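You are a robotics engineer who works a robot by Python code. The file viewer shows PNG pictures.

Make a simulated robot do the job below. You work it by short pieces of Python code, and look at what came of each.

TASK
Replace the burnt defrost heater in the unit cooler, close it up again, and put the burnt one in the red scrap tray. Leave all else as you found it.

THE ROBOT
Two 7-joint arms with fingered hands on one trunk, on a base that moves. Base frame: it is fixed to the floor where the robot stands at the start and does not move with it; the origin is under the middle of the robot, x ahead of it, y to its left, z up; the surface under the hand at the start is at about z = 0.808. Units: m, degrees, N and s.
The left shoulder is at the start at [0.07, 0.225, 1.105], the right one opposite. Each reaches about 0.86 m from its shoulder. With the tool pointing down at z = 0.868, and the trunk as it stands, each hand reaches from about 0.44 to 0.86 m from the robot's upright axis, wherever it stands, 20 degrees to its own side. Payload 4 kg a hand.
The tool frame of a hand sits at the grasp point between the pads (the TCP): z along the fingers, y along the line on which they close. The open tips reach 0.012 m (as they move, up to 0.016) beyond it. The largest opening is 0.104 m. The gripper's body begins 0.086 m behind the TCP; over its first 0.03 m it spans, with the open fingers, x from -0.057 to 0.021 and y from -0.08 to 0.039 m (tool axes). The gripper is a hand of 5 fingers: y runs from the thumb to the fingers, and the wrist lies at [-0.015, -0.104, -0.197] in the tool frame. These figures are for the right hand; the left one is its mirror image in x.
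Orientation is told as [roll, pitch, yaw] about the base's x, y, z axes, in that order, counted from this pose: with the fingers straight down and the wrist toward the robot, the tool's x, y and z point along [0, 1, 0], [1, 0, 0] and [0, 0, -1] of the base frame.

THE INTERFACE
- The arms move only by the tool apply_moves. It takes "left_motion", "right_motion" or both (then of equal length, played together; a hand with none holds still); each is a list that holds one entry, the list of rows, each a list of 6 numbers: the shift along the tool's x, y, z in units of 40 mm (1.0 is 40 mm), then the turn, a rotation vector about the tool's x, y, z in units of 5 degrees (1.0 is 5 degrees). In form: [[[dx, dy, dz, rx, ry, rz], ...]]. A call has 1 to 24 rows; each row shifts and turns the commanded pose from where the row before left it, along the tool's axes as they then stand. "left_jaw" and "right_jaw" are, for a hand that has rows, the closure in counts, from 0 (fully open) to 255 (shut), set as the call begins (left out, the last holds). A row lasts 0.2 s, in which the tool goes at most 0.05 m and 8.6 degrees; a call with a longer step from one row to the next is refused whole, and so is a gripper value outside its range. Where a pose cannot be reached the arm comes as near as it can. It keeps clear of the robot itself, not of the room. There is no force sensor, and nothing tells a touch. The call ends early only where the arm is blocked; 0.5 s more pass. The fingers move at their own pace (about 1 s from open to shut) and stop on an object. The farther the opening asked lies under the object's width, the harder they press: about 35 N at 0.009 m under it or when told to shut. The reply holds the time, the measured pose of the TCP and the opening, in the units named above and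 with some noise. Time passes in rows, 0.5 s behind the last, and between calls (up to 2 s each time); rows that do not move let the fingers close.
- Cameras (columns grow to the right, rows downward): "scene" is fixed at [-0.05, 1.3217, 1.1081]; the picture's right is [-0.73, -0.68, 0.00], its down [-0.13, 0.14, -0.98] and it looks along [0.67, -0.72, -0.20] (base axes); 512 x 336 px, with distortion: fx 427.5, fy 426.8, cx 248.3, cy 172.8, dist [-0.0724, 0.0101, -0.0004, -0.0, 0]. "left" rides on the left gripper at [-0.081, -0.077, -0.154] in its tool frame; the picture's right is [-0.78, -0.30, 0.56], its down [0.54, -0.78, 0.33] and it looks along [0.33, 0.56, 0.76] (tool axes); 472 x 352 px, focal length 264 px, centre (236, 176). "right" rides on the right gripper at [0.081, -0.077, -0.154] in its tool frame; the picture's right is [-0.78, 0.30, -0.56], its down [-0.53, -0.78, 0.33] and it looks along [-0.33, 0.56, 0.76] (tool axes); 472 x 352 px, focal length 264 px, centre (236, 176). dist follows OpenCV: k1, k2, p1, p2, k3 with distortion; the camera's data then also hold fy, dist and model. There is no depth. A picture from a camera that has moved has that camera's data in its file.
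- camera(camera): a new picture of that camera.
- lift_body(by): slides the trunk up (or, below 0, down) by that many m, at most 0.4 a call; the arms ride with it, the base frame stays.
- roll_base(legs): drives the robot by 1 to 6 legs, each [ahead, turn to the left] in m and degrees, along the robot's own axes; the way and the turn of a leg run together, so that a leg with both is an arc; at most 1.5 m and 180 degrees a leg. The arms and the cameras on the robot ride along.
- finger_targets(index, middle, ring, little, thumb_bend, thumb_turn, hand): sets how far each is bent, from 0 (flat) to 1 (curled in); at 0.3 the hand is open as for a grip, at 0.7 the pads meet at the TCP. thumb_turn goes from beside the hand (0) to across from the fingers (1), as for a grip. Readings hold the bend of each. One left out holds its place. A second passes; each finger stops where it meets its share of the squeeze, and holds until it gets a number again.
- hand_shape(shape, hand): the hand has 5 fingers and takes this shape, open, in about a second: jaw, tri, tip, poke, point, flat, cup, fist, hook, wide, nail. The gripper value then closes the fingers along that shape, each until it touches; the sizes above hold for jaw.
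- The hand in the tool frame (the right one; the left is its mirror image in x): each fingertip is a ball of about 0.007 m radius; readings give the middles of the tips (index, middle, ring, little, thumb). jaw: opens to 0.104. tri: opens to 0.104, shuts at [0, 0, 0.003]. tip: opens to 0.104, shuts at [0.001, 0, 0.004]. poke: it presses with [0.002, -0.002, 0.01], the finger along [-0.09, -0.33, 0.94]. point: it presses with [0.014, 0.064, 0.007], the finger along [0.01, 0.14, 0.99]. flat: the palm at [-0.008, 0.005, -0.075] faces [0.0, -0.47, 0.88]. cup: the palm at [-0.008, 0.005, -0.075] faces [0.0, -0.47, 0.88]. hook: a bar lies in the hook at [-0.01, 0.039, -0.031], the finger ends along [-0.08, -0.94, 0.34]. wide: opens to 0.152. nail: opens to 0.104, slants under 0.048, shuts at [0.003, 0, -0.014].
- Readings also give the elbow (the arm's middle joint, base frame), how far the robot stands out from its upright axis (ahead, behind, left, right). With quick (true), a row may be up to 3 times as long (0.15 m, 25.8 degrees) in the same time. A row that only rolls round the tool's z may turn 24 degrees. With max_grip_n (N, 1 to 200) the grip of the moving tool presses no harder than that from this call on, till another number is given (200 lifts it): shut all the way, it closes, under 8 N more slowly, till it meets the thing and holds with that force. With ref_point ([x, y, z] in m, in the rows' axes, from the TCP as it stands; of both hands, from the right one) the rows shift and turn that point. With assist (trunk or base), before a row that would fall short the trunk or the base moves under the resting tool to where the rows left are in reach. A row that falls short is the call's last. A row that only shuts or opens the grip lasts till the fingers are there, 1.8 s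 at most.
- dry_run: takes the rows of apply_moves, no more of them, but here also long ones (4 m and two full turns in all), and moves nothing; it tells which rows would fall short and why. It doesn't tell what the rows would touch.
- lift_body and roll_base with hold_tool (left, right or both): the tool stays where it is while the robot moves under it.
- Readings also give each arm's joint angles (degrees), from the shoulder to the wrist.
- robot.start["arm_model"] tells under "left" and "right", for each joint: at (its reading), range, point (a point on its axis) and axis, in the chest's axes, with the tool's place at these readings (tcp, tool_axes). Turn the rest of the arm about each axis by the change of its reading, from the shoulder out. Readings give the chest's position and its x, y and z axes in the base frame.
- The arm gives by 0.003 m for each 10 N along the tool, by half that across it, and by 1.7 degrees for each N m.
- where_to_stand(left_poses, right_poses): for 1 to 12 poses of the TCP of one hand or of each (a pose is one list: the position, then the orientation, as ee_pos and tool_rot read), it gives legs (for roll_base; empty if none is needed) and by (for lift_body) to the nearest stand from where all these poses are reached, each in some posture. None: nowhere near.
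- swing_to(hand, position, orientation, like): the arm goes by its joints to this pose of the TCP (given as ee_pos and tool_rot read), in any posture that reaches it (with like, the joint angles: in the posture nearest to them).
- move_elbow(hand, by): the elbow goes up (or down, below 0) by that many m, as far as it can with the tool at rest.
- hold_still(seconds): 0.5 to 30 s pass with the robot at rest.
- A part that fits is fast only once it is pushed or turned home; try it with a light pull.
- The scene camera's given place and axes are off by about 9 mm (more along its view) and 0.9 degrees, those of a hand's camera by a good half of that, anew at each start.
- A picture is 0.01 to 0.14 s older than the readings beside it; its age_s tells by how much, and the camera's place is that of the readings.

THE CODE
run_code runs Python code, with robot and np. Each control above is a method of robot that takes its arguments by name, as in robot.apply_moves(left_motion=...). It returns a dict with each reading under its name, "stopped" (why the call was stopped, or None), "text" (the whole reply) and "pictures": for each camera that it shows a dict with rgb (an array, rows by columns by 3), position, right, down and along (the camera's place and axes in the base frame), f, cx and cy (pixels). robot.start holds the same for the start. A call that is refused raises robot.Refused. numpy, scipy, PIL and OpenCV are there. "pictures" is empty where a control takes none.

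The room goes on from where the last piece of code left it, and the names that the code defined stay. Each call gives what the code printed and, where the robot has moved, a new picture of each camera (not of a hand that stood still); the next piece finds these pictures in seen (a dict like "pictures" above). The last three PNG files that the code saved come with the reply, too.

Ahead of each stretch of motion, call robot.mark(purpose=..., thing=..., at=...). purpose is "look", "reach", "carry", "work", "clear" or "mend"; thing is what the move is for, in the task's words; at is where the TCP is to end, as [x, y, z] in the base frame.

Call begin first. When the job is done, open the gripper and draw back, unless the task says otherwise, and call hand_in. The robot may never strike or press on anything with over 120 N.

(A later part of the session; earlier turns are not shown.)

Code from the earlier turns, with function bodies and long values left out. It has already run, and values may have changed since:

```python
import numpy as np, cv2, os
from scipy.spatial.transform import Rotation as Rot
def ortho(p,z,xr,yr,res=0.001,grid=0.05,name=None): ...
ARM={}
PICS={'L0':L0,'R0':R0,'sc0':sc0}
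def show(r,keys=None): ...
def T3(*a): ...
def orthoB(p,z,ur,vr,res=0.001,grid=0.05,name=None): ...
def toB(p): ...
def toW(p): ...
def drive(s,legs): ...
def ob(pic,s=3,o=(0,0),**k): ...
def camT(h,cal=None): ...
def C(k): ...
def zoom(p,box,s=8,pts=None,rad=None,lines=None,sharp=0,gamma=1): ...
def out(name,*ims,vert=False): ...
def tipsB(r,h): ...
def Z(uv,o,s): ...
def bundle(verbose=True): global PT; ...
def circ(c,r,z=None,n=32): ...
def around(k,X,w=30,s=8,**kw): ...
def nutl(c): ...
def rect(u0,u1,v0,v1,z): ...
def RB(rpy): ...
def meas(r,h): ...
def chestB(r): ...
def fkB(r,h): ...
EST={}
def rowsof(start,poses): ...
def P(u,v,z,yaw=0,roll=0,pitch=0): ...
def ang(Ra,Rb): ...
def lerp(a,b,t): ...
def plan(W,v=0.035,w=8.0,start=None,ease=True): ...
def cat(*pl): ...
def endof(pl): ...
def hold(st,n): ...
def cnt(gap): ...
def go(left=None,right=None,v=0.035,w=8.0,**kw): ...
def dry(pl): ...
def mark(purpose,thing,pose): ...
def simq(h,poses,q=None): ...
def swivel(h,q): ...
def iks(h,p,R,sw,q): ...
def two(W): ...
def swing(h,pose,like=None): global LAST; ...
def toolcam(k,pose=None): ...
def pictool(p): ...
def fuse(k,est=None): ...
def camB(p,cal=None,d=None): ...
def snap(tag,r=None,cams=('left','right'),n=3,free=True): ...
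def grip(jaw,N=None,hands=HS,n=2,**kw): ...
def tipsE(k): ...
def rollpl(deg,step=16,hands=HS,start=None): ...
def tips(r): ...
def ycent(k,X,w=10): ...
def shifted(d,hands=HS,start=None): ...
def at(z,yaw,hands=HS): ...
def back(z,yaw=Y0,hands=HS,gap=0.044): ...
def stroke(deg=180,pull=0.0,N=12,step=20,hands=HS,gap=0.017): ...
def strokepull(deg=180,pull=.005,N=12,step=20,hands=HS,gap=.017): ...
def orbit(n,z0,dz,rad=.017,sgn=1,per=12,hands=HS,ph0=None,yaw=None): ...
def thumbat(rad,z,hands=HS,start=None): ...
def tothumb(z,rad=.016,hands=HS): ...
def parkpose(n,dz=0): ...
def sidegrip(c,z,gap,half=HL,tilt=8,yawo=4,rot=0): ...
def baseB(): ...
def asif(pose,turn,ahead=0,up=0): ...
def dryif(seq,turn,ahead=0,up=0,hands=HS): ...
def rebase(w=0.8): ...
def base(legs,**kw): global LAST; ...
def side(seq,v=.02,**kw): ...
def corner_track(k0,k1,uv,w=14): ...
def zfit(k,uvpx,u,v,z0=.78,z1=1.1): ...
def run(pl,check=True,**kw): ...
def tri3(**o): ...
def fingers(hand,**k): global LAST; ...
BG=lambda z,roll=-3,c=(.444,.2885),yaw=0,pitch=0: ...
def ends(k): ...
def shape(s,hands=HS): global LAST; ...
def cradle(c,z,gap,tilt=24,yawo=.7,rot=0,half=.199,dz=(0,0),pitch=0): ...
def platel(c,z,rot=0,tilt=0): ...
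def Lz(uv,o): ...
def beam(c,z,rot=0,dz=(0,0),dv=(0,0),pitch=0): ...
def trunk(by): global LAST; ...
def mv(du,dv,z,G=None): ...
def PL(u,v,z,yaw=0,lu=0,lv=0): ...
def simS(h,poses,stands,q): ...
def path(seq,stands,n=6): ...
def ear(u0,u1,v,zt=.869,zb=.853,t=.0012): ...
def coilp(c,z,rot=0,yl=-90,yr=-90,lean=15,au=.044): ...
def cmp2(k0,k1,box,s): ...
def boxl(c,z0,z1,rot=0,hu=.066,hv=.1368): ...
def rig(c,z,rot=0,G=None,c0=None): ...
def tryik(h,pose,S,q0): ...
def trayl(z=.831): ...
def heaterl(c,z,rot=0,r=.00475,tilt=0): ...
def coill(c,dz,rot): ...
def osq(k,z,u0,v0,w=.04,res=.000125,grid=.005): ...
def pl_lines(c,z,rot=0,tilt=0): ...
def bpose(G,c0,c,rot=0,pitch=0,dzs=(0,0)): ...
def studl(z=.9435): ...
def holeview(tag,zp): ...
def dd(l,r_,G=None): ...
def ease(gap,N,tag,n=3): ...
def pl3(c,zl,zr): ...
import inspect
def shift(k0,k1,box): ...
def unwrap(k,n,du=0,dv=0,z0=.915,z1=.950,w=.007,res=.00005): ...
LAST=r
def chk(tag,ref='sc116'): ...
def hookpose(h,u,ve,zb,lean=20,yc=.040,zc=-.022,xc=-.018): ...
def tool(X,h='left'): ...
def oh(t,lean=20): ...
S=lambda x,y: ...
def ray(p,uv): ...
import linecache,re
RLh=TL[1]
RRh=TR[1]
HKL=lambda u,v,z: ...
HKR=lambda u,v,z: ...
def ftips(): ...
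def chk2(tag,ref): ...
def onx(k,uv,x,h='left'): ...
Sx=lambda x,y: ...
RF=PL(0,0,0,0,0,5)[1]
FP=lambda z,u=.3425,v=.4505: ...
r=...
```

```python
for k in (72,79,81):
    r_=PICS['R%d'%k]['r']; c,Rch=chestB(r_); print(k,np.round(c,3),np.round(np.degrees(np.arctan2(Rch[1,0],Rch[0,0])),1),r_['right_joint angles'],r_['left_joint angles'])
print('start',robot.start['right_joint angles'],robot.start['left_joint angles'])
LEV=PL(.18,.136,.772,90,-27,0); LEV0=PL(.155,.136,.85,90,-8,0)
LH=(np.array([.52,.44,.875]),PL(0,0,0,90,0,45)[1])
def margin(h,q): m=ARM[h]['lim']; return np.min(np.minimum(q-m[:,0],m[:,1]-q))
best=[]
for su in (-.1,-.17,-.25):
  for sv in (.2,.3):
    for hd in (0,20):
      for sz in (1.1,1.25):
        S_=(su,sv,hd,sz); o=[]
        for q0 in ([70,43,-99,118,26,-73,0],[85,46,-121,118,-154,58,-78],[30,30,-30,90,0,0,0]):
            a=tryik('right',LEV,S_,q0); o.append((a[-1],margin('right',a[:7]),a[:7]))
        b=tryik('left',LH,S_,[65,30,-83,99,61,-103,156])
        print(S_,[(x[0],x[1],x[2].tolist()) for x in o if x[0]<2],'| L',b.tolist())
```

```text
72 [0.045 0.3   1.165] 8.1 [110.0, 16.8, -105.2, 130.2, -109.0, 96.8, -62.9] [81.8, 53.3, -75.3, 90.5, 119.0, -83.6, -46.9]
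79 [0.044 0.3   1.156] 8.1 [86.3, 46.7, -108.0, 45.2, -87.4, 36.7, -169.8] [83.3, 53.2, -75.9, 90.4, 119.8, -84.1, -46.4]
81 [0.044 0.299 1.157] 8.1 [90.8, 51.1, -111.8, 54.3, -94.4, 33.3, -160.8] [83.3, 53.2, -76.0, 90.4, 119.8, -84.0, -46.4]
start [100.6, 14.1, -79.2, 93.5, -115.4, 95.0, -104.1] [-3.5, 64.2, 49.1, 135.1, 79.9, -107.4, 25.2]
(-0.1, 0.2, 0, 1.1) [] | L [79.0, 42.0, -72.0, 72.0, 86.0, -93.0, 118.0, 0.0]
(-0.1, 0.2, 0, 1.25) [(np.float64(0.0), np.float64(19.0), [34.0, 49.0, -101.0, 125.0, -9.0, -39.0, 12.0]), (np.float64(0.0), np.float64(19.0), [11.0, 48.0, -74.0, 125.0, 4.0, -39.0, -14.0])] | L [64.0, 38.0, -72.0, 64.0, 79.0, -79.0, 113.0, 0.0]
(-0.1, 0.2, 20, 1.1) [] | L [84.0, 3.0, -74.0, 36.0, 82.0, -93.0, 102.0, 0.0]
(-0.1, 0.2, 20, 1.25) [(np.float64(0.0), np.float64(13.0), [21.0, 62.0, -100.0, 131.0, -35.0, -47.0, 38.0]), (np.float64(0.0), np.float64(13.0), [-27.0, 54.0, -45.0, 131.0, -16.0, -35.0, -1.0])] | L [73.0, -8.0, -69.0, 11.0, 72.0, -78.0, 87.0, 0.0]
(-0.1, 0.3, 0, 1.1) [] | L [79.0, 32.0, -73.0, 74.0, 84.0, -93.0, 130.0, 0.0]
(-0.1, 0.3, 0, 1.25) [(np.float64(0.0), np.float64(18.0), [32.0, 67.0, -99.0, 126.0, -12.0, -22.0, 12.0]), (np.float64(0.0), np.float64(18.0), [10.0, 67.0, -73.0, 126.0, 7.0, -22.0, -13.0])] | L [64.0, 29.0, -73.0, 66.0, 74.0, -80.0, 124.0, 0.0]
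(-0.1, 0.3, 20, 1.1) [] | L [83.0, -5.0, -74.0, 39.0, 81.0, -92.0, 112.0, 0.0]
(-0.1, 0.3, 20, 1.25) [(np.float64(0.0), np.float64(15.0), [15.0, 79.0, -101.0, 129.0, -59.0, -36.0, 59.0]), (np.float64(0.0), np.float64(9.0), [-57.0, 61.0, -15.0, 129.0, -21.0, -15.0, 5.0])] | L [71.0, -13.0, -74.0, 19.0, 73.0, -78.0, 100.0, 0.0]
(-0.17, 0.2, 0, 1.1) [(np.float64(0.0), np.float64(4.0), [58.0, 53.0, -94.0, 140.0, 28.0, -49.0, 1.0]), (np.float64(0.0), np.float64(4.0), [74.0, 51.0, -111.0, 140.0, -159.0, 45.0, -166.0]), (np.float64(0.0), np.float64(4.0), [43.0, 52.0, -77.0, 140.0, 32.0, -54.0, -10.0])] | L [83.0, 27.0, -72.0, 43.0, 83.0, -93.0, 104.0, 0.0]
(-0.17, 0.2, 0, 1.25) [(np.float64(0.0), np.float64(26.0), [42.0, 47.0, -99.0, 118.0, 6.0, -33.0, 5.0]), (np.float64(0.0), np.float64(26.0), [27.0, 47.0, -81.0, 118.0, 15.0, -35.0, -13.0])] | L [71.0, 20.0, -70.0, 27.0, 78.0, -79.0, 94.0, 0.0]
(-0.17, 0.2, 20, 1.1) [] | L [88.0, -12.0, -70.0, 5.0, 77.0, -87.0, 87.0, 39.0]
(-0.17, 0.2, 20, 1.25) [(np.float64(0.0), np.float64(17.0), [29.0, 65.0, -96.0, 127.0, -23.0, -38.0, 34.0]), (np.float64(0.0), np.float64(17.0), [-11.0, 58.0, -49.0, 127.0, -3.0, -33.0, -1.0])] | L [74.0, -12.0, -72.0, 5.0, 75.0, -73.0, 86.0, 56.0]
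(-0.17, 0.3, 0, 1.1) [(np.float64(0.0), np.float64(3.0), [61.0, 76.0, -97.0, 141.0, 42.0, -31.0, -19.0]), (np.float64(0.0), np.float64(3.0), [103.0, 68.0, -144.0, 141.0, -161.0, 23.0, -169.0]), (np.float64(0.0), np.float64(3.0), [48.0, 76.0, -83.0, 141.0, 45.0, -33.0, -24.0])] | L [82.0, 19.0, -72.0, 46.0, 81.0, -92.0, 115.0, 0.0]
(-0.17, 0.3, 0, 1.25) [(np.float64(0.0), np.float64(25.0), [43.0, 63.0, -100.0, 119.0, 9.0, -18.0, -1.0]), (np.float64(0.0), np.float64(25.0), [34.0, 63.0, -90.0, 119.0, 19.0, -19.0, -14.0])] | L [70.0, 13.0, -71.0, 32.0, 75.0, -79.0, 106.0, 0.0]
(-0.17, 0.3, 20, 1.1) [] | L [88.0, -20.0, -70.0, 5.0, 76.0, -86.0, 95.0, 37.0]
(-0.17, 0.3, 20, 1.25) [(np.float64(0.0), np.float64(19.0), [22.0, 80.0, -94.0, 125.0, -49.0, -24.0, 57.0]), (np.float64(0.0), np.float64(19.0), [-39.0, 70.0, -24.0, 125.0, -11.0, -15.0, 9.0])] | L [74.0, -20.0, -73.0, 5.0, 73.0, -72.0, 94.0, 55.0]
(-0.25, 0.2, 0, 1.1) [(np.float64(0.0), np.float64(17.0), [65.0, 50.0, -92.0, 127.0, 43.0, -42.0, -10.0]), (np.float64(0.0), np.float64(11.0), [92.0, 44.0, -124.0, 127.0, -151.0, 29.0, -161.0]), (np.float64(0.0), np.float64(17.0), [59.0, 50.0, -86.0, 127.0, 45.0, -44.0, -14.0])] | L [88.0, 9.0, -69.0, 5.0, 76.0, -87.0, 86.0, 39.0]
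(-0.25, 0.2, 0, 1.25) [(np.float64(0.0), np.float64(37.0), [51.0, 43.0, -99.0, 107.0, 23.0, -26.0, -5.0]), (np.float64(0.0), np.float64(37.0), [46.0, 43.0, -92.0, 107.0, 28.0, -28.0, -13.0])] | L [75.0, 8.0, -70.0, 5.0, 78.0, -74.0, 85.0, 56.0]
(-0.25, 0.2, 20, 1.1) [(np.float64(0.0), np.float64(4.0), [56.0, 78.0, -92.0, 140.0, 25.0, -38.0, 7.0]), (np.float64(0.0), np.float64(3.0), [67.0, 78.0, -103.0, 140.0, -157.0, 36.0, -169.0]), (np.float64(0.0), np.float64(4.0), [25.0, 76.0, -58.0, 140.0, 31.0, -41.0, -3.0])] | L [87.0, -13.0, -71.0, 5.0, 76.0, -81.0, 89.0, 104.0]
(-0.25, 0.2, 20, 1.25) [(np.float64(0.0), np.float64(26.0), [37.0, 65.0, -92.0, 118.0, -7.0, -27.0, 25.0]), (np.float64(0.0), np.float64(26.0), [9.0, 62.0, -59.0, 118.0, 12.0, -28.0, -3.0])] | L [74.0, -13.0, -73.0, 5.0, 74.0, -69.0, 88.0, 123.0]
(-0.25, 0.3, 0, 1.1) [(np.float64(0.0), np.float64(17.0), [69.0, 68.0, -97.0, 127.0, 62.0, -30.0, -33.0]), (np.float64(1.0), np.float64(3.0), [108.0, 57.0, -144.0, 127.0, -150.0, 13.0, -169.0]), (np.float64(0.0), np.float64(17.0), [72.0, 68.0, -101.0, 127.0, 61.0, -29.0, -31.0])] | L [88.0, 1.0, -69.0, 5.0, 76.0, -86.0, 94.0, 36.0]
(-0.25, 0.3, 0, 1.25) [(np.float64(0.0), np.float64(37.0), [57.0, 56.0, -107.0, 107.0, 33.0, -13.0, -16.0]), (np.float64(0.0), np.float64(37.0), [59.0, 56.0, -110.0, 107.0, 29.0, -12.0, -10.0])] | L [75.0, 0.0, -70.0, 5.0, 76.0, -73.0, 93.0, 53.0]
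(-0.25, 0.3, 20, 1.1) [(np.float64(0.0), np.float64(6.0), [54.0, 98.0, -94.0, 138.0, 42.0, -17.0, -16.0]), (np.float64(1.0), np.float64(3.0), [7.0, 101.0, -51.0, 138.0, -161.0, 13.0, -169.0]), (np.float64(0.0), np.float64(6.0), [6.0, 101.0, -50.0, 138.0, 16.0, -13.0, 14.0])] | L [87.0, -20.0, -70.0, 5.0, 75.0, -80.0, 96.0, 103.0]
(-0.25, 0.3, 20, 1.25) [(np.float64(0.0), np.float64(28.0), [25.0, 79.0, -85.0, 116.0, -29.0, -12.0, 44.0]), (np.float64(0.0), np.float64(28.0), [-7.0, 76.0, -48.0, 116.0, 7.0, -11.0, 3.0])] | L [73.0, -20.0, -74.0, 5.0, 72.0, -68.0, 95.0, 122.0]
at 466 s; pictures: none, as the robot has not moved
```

```python
TT=np.array([.008,.0333,-.0159])
def PRY(lean,u=.4885,v=.119,z=.8845):
    R=PL(0,0,0,-90,0,-lean)[1]; return (np.array([u,v,z])-R@TT,R)
print(EST['right'][0]+EST['right'][1]@TT, PRY(21,.456,.106,.883))
W={'right':[PRY(35,.456,.106,.8815),PRY(50,.456,.106,.8815),PRY(55,.4885,.115,.883),PRY(70),PRY(85),PRY(100),PRY(108)]}
pl=plan(W,.02,8); print(np.round(simq('right',pl['right'])[::2])); dry(pl)
mark('mend','fan bridge',PRY(50,.456,.106,.8815))
lf=FP(.912,.3435,.4505)
r=go(right=[PRY(35,.456,.106,.8815),PRY(50,.456,.106,.8815)],left=[(EST['left'][0]+[-.002,0,.006],lerp(EST['left'],lf,.5)[1]),lf],v=.01,free=False); show(r)
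r=fingers('right',little=0.55,thumb_bend=0.0,thumb_turn=0.0)
chk2(132,'sc130')
```

```text
[0.4564 0.1059 0.8827] (array([0.448 , 0.1428, 0.8801]), array([[ 1.    ,  0.    ,  0.    ],
       [ 0.    , -0.9336,  0.3584],
       [ 0.    , -0.3584, -0.9336]]))
[[  79.   37. -106.  100. -108.   80.  -23.    0.]
 [  75.   47. -100.  102. -102.   68.  -33.    0.]
 [  71.   50.  -94.   97.  -94.   61.  -45.    0.]
 [  65.   51.  -88.   91.  -82.   57.  -60.    0.]
 [  56.   53.  -79.   84.  -63.   55.  -80.    0.]
 [  46.   51.  -70.   74.  -46.   61.  -99.    0.]
 [  40.   47.  -64.   64.  -36.   69. -110.    0.]]
every row is in reach
l [0.3421 0.4522 0.9103] [-5.5  0.7 -0.2] err mm [-1.4  1.7 -1.7] [-0.5  0.7 -0.2] gap 0.0962 bend [1.0, 1.0, 1.0, 1.0, 0.86]
r [0.4465 0.1402 0.8984] [  0.3  49.6 -89.7] err mm [-1.5  0.6  1.6] [-0.4 -0.2  0.1] gap 0.036 bend [0.59, 0.54, 0.57, 0.25, 0.77]
stopped: None t 467.1
left [0.2504 0.5087 0.9103] [-5.5, 0.7, 10.7] gap 0.0962 bend [1.0, 1.0, 1.0, 1.0, 0.86, 0.84] q [66.1, 54.3, -106.2, 136.9, 16.0, -74.8, 99.8]
right [0.4119 0.2221 0.8984] [0.3, 49.6, -78.8] gap 0.036 bend [0.59, 0.54, 0.57, 0.25, 0.77, 0.13] q [74.0, 51.0, -99.1, 101.4, -96.6, 61.3, -39.7]
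base [-0.0978, 0.2899, 10.9] chest [-0.097, 0.2913, 1.2748]
None [0.4476 0.1368 0.895 ] gap 0.1308 [0.59, 0.59, 0.57, 0.5, 0.04, 0.05] [[7.7, 33.1, -17.0], [-10.2, 31.5, -12.1], [-27.9, 31.5, -16.0], [-49.4, 34.1, -11.8], [106.5, -44.6, -89.0]]
('FLbar', (0.953, array([-0.24, -0.01]))) ('NRbar', (0.886, array([-0.16, -0.52]))) ('panL', (0.98, array([-0.24,  0.14]))) ('panR', (0.982, array([0.22, 0.  ])))
at 468 s; pictures: scene, right, left, a.png, b.png
```

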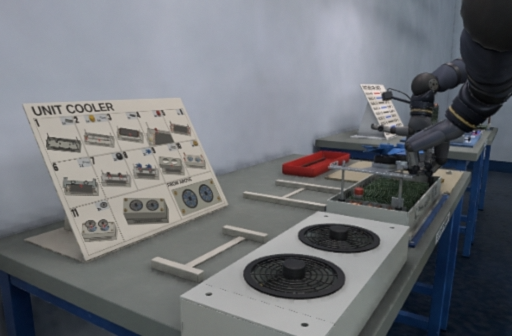

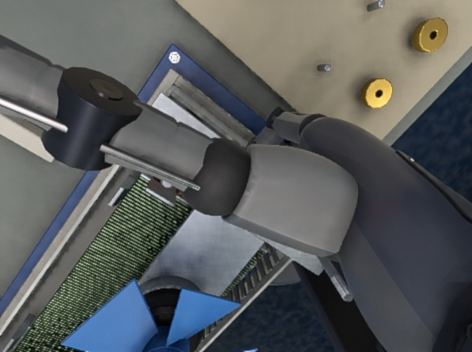

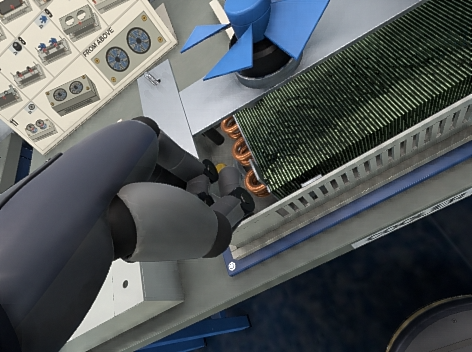

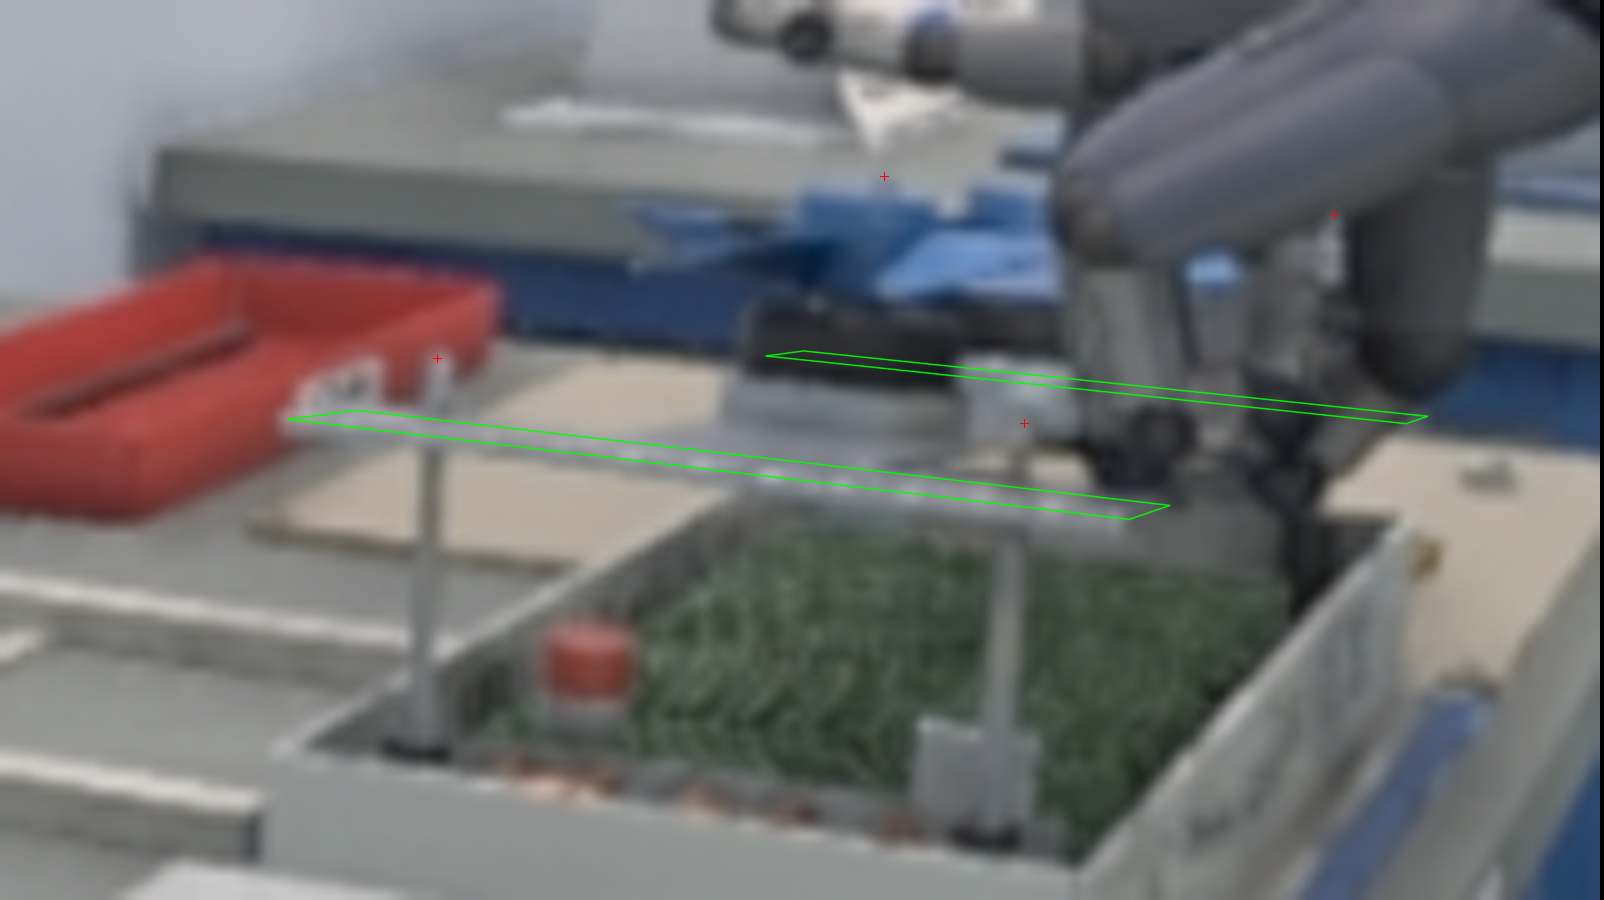

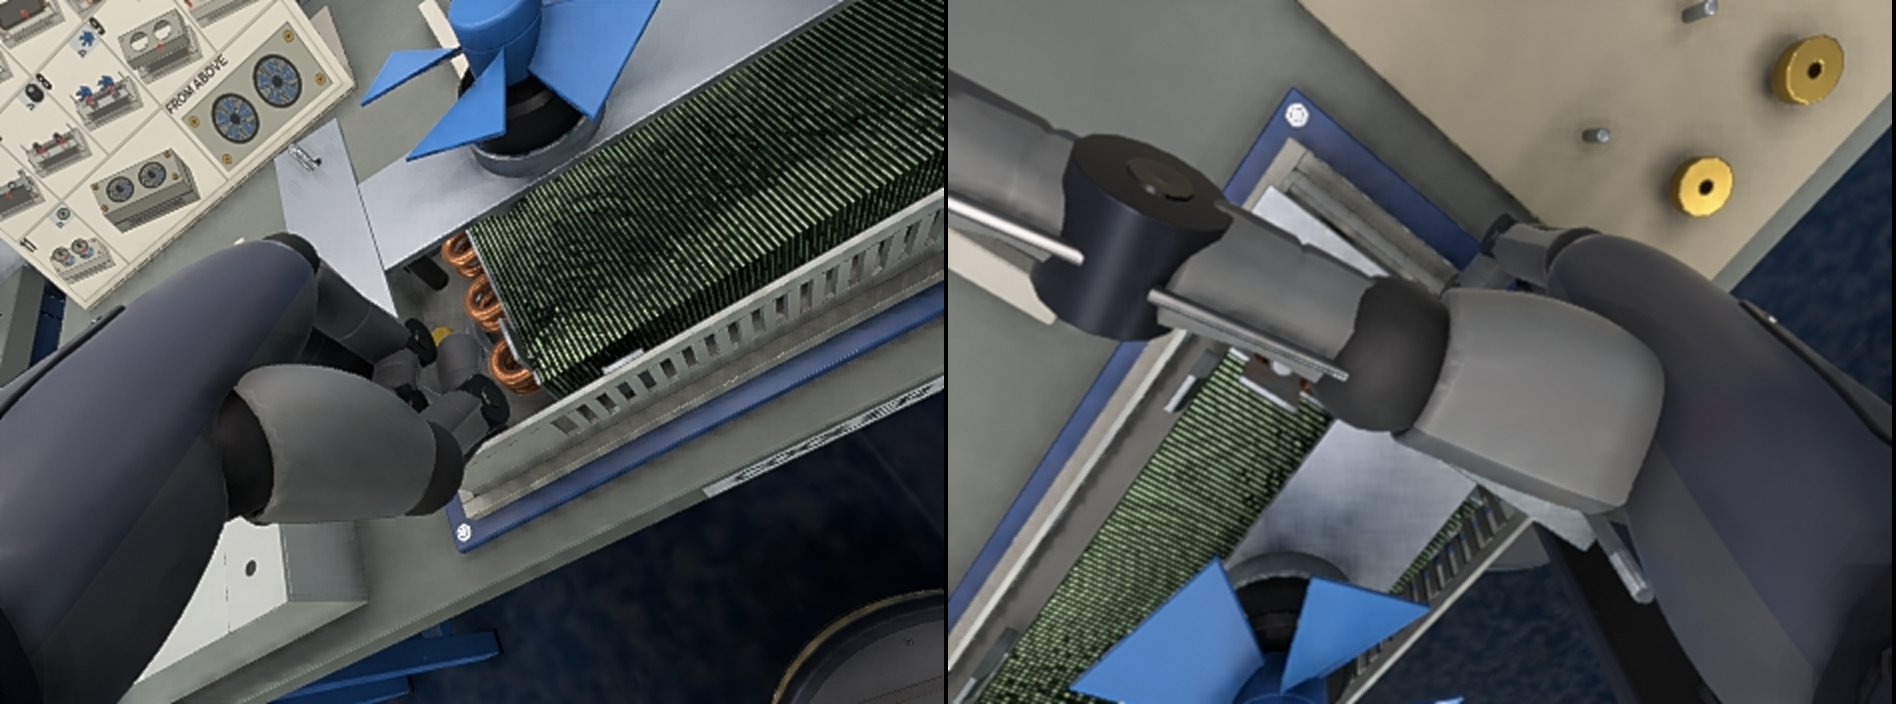

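```python
def rstate(r):
    p_,R_=meas(r,'right'); T=p_+np.array(r['right_fingertips'])[:4]@R_.T
    e=np.degrees(Rot.from_matrix(R_@EST['right'][1].T).as_rotvec())
    print('tips',np.round(T*1000,1).tolist(),'bend',r['right_bend'][:4],'roterr',np.round(e,1),'poserr',np.round((p_-EST['right'][0])*1000,1))
rstate(LAST)
mark('mend','fan bridge',PRY(80,.4875,.116,.8845))
r=go(right=[PRY(52,.4875,.1025,.882),PRY(66,.4875,.108,.8835),PRY(80,.4875,.116,.8845)],v=.01,w=6,free=False); rstate(r)
chk2(133,'sc132')
```

```text
tips [[455.9, 102.5, 881.0], [438.0, 107.1, 878.7], [420.3, 103.9, 881.0], [398.8, 105.1, 875.9]] bend [0.59, 0.59, 0.57, 0.5] roterr [-0.5 -0.9  0.7] poserr [-0.4 -2.7 -1.8]
r [0.4755 0.1175 0.9088] [  2.4  76.6 -88.3] err mm [ -4.  -19.9  -5.7] [-3.4 -0.5 -0.7] gap 0.1308 bend [0.59, 0.54, 0.57, 0.54, 0.06]
tips [[483.2, 93.2, 880.6], [462.9, 95.0, 877.1], [447.6, 95.0, 881.6], [424.7, 100.7, 884.3]] bend [0.59, 0.54, 0.57, 0.54] roterr [-3.4 -0.5 -0.7] poserr [ -4.  -19.9  -5.7]
('FLbar', (0.982, array([-0.35,  0.15]))) ('NRbar', (0.984, array([0.38, 0.  ]))) ('panL', (0.986, array([-0.32,  0.05]))) ('panR', (0.976, array([-0.35,  0.03])))
at 471 s; pictures: scene, right, a.png, b.png
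```

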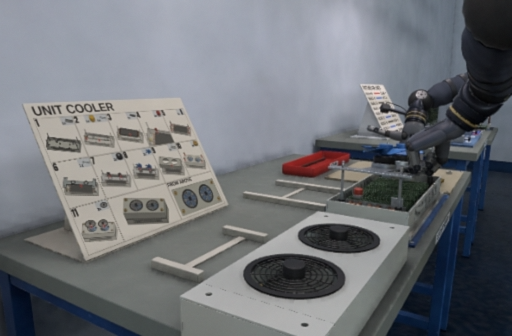

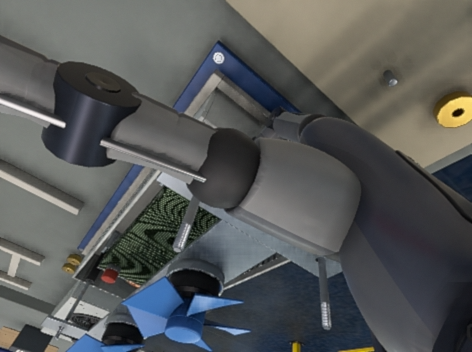

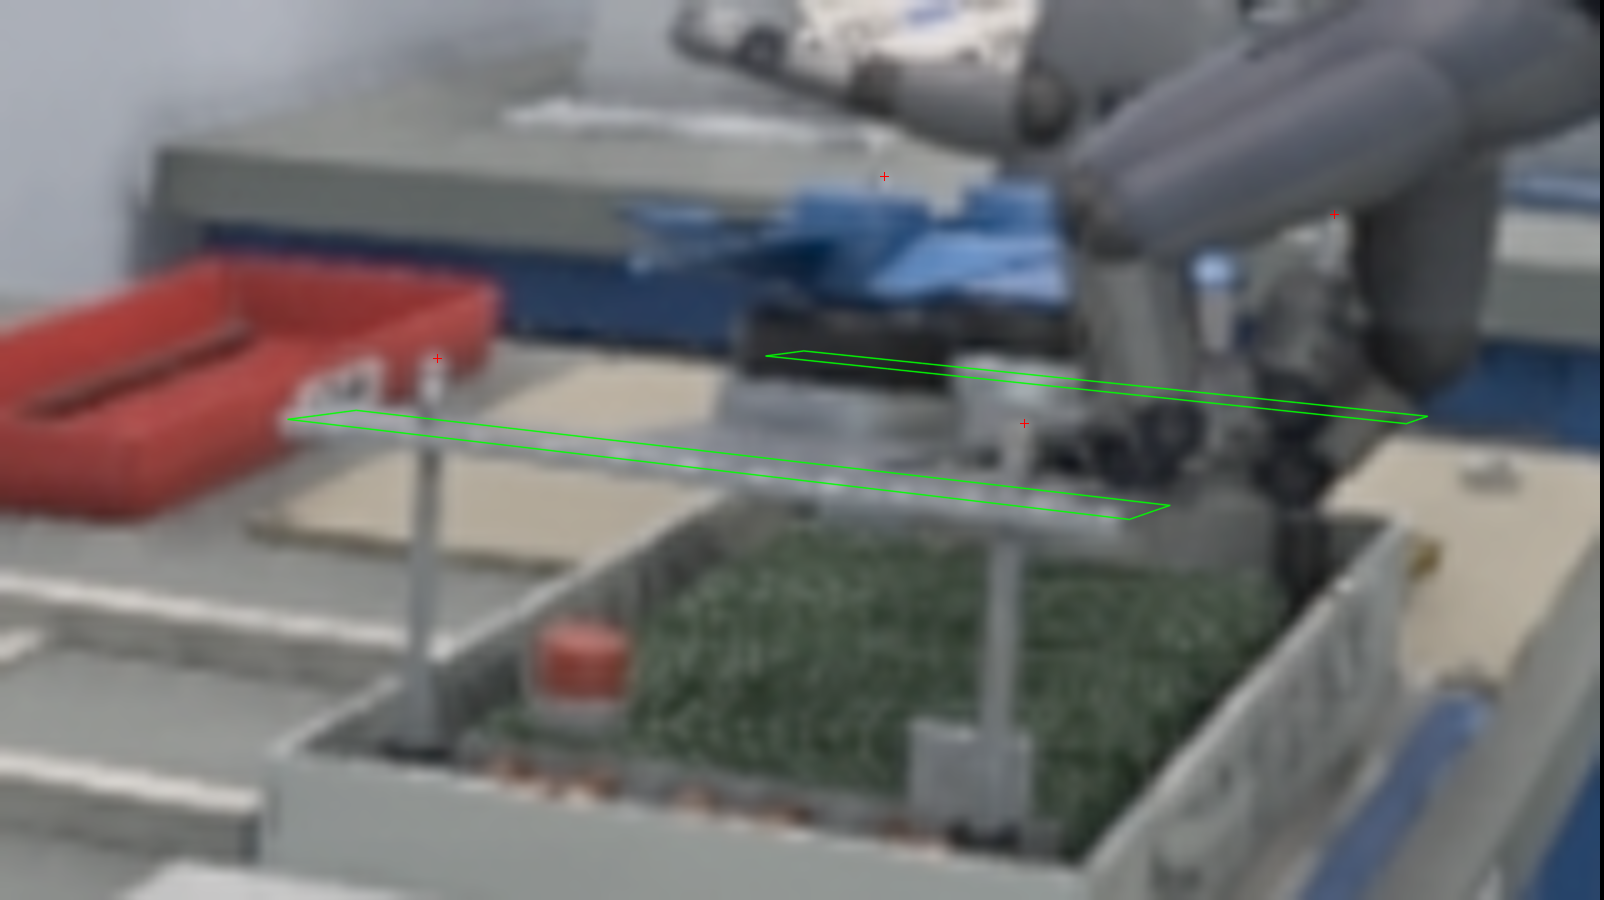

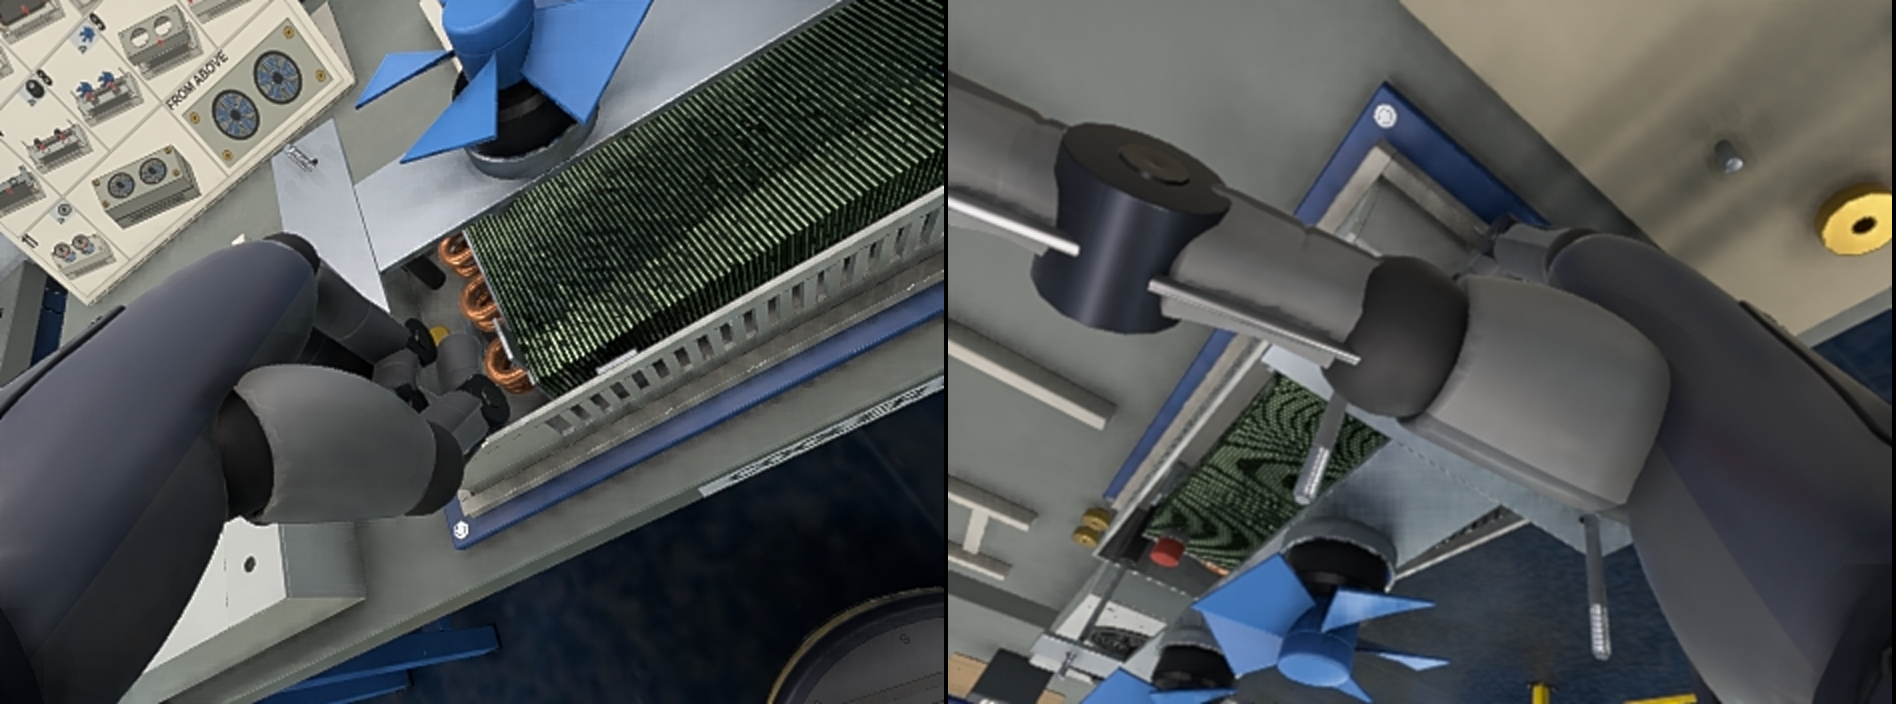

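```python
import inspect
print(TT, RRh, RLh)
print(EST['right'][0], meas(LAST,'right')[0])
rstate(LAST)
print(LAST['text'])
import linecache
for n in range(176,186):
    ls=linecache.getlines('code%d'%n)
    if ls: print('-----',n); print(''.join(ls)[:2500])
```

```text
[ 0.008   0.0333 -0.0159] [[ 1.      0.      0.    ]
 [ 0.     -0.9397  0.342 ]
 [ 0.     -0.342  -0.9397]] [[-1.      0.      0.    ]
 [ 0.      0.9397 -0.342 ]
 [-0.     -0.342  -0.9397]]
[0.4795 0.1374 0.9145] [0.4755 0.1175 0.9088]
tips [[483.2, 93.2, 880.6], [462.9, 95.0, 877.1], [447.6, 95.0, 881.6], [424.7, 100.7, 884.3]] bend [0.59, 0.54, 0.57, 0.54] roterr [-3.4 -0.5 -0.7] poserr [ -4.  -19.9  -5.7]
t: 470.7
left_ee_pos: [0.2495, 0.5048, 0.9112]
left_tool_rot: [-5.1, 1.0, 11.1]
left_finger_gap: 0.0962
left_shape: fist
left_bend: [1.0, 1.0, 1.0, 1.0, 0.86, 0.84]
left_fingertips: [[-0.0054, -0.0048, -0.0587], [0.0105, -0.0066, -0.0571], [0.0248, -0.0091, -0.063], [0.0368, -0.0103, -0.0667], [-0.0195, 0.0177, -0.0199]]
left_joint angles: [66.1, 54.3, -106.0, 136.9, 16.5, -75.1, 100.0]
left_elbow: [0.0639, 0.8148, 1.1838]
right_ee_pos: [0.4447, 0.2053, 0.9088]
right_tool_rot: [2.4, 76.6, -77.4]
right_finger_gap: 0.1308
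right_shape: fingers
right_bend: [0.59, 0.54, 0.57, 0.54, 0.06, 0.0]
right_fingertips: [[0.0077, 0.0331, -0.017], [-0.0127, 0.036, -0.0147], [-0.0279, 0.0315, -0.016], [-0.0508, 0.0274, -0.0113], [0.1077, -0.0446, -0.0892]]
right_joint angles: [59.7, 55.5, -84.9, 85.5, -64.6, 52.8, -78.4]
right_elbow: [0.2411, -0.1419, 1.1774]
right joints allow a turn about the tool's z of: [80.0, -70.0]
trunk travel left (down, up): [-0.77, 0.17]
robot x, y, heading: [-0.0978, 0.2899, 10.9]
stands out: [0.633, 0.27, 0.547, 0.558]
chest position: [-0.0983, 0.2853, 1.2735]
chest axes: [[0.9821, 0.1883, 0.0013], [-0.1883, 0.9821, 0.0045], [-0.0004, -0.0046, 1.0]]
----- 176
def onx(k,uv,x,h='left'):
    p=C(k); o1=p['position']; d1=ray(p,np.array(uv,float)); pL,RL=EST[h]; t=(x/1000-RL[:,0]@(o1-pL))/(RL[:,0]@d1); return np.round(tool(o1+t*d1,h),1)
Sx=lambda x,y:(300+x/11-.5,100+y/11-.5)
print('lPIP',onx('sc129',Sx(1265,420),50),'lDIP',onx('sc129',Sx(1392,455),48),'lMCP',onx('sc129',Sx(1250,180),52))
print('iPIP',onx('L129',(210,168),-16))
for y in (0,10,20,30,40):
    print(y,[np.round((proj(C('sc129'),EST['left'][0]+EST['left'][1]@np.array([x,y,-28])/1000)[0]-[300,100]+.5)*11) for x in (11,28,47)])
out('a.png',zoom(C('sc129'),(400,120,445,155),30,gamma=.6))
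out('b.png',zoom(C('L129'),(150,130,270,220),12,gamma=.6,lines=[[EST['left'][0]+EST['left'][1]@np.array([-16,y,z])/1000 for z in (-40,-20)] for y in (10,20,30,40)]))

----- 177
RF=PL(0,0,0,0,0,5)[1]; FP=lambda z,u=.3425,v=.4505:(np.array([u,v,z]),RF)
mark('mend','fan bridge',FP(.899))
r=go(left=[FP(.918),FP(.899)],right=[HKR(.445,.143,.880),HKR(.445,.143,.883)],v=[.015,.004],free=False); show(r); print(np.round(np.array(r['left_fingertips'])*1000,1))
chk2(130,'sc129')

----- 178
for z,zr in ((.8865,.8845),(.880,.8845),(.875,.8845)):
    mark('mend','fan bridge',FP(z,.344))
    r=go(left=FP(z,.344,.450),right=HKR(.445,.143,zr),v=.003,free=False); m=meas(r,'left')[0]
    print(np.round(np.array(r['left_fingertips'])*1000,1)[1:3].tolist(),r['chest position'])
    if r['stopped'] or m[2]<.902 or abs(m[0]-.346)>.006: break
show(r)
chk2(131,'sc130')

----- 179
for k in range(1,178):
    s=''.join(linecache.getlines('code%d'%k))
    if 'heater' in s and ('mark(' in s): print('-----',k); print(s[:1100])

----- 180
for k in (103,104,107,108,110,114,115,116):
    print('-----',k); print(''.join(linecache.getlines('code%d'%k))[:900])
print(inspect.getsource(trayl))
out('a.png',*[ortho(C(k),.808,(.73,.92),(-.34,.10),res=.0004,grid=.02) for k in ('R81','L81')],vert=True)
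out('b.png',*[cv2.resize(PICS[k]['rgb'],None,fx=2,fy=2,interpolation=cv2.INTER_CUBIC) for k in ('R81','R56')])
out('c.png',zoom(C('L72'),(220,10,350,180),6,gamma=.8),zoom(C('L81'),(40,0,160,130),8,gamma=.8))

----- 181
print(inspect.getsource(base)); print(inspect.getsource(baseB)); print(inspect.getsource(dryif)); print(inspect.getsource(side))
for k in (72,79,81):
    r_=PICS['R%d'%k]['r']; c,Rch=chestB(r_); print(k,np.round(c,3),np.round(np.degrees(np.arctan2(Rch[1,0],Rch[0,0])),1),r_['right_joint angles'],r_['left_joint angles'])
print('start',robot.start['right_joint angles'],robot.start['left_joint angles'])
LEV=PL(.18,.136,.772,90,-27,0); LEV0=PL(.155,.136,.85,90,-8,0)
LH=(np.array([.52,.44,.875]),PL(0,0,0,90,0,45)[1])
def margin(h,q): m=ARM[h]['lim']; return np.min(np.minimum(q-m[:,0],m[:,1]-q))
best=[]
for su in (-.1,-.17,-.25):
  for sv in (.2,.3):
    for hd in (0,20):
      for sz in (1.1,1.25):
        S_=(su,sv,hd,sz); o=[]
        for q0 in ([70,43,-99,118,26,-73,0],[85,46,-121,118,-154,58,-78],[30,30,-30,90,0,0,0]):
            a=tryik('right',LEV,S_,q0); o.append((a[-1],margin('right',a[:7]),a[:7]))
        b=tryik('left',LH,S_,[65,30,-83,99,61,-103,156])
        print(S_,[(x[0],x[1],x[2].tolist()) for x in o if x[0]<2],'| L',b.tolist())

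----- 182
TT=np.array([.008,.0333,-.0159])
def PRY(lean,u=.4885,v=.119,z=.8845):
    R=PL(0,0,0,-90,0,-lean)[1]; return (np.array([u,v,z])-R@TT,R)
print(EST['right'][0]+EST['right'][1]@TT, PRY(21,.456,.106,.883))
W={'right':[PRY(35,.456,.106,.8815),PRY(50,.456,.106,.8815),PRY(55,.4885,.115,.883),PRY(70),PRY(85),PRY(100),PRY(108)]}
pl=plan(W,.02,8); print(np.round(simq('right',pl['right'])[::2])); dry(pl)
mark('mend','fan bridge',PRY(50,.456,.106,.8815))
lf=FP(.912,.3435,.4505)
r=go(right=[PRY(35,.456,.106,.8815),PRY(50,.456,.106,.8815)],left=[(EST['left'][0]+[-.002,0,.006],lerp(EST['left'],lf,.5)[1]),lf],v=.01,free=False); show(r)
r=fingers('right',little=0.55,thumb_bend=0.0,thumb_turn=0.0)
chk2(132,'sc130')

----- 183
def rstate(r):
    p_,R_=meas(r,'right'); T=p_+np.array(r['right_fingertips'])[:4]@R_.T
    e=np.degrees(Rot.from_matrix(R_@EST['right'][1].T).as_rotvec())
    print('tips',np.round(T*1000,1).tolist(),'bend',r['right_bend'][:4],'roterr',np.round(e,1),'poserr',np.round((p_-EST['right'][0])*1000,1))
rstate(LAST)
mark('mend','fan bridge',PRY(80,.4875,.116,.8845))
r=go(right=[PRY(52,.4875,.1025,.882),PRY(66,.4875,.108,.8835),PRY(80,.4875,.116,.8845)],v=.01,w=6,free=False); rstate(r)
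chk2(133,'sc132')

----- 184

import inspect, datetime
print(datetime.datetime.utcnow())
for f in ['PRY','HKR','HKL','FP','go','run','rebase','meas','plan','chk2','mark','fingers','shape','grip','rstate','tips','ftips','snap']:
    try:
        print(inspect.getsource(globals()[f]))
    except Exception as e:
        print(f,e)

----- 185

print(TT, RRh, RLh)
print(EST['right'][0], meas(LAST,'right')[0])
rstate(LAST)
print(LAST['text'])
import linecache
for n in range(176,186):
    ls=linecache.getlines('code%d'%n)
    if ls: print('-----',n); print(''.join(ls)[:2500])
at 471 s; pictures: none, as the robot has not moved
```

View /tmp

```text
4.0K	/tmp
```

```python
mark('mend','fan bridge',PRY(45,.4875,.093,.8815))
r=go(right=[PRY(70,.4875,.097,.8825),PRY(45,.4875,.093,.8815)],v=.01,w=8,free=False); rstate(r)
chk2(134,'sc132')
```

```text
r [0.4767 0.1262 0.8888] [  0.7  44.8 -89.4] err mm [-2.8 -1.5 -5. ] [-0.2 -0.5  0.1] gap 0.1307 bend [0.59, 0.53, 0.57, 0.58, 0.05]
tips [[484.5, 90.8, 877.6], [467.2, 93.3, 869.8], [448.9, 92.6, 877.7], [426.5, 102.3, 879.9]] bend [0.59, 0.53, 0.57, 0.58] roterr [-0.2 -0.5  0.1] poserr [-2.8 -1.5 -5. ]
('FLbar', (0.982, array([-0.39,  0.15]))) ('NRbar', (0.984, array([0.1 , 0.05]))) ('panL', (0.988, array([-0.26,  0.04]))) ('panR', (0.98, array([-0.3 , -0.04])))
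at 472 s; pictures: scene, right, a.png, b.png
```

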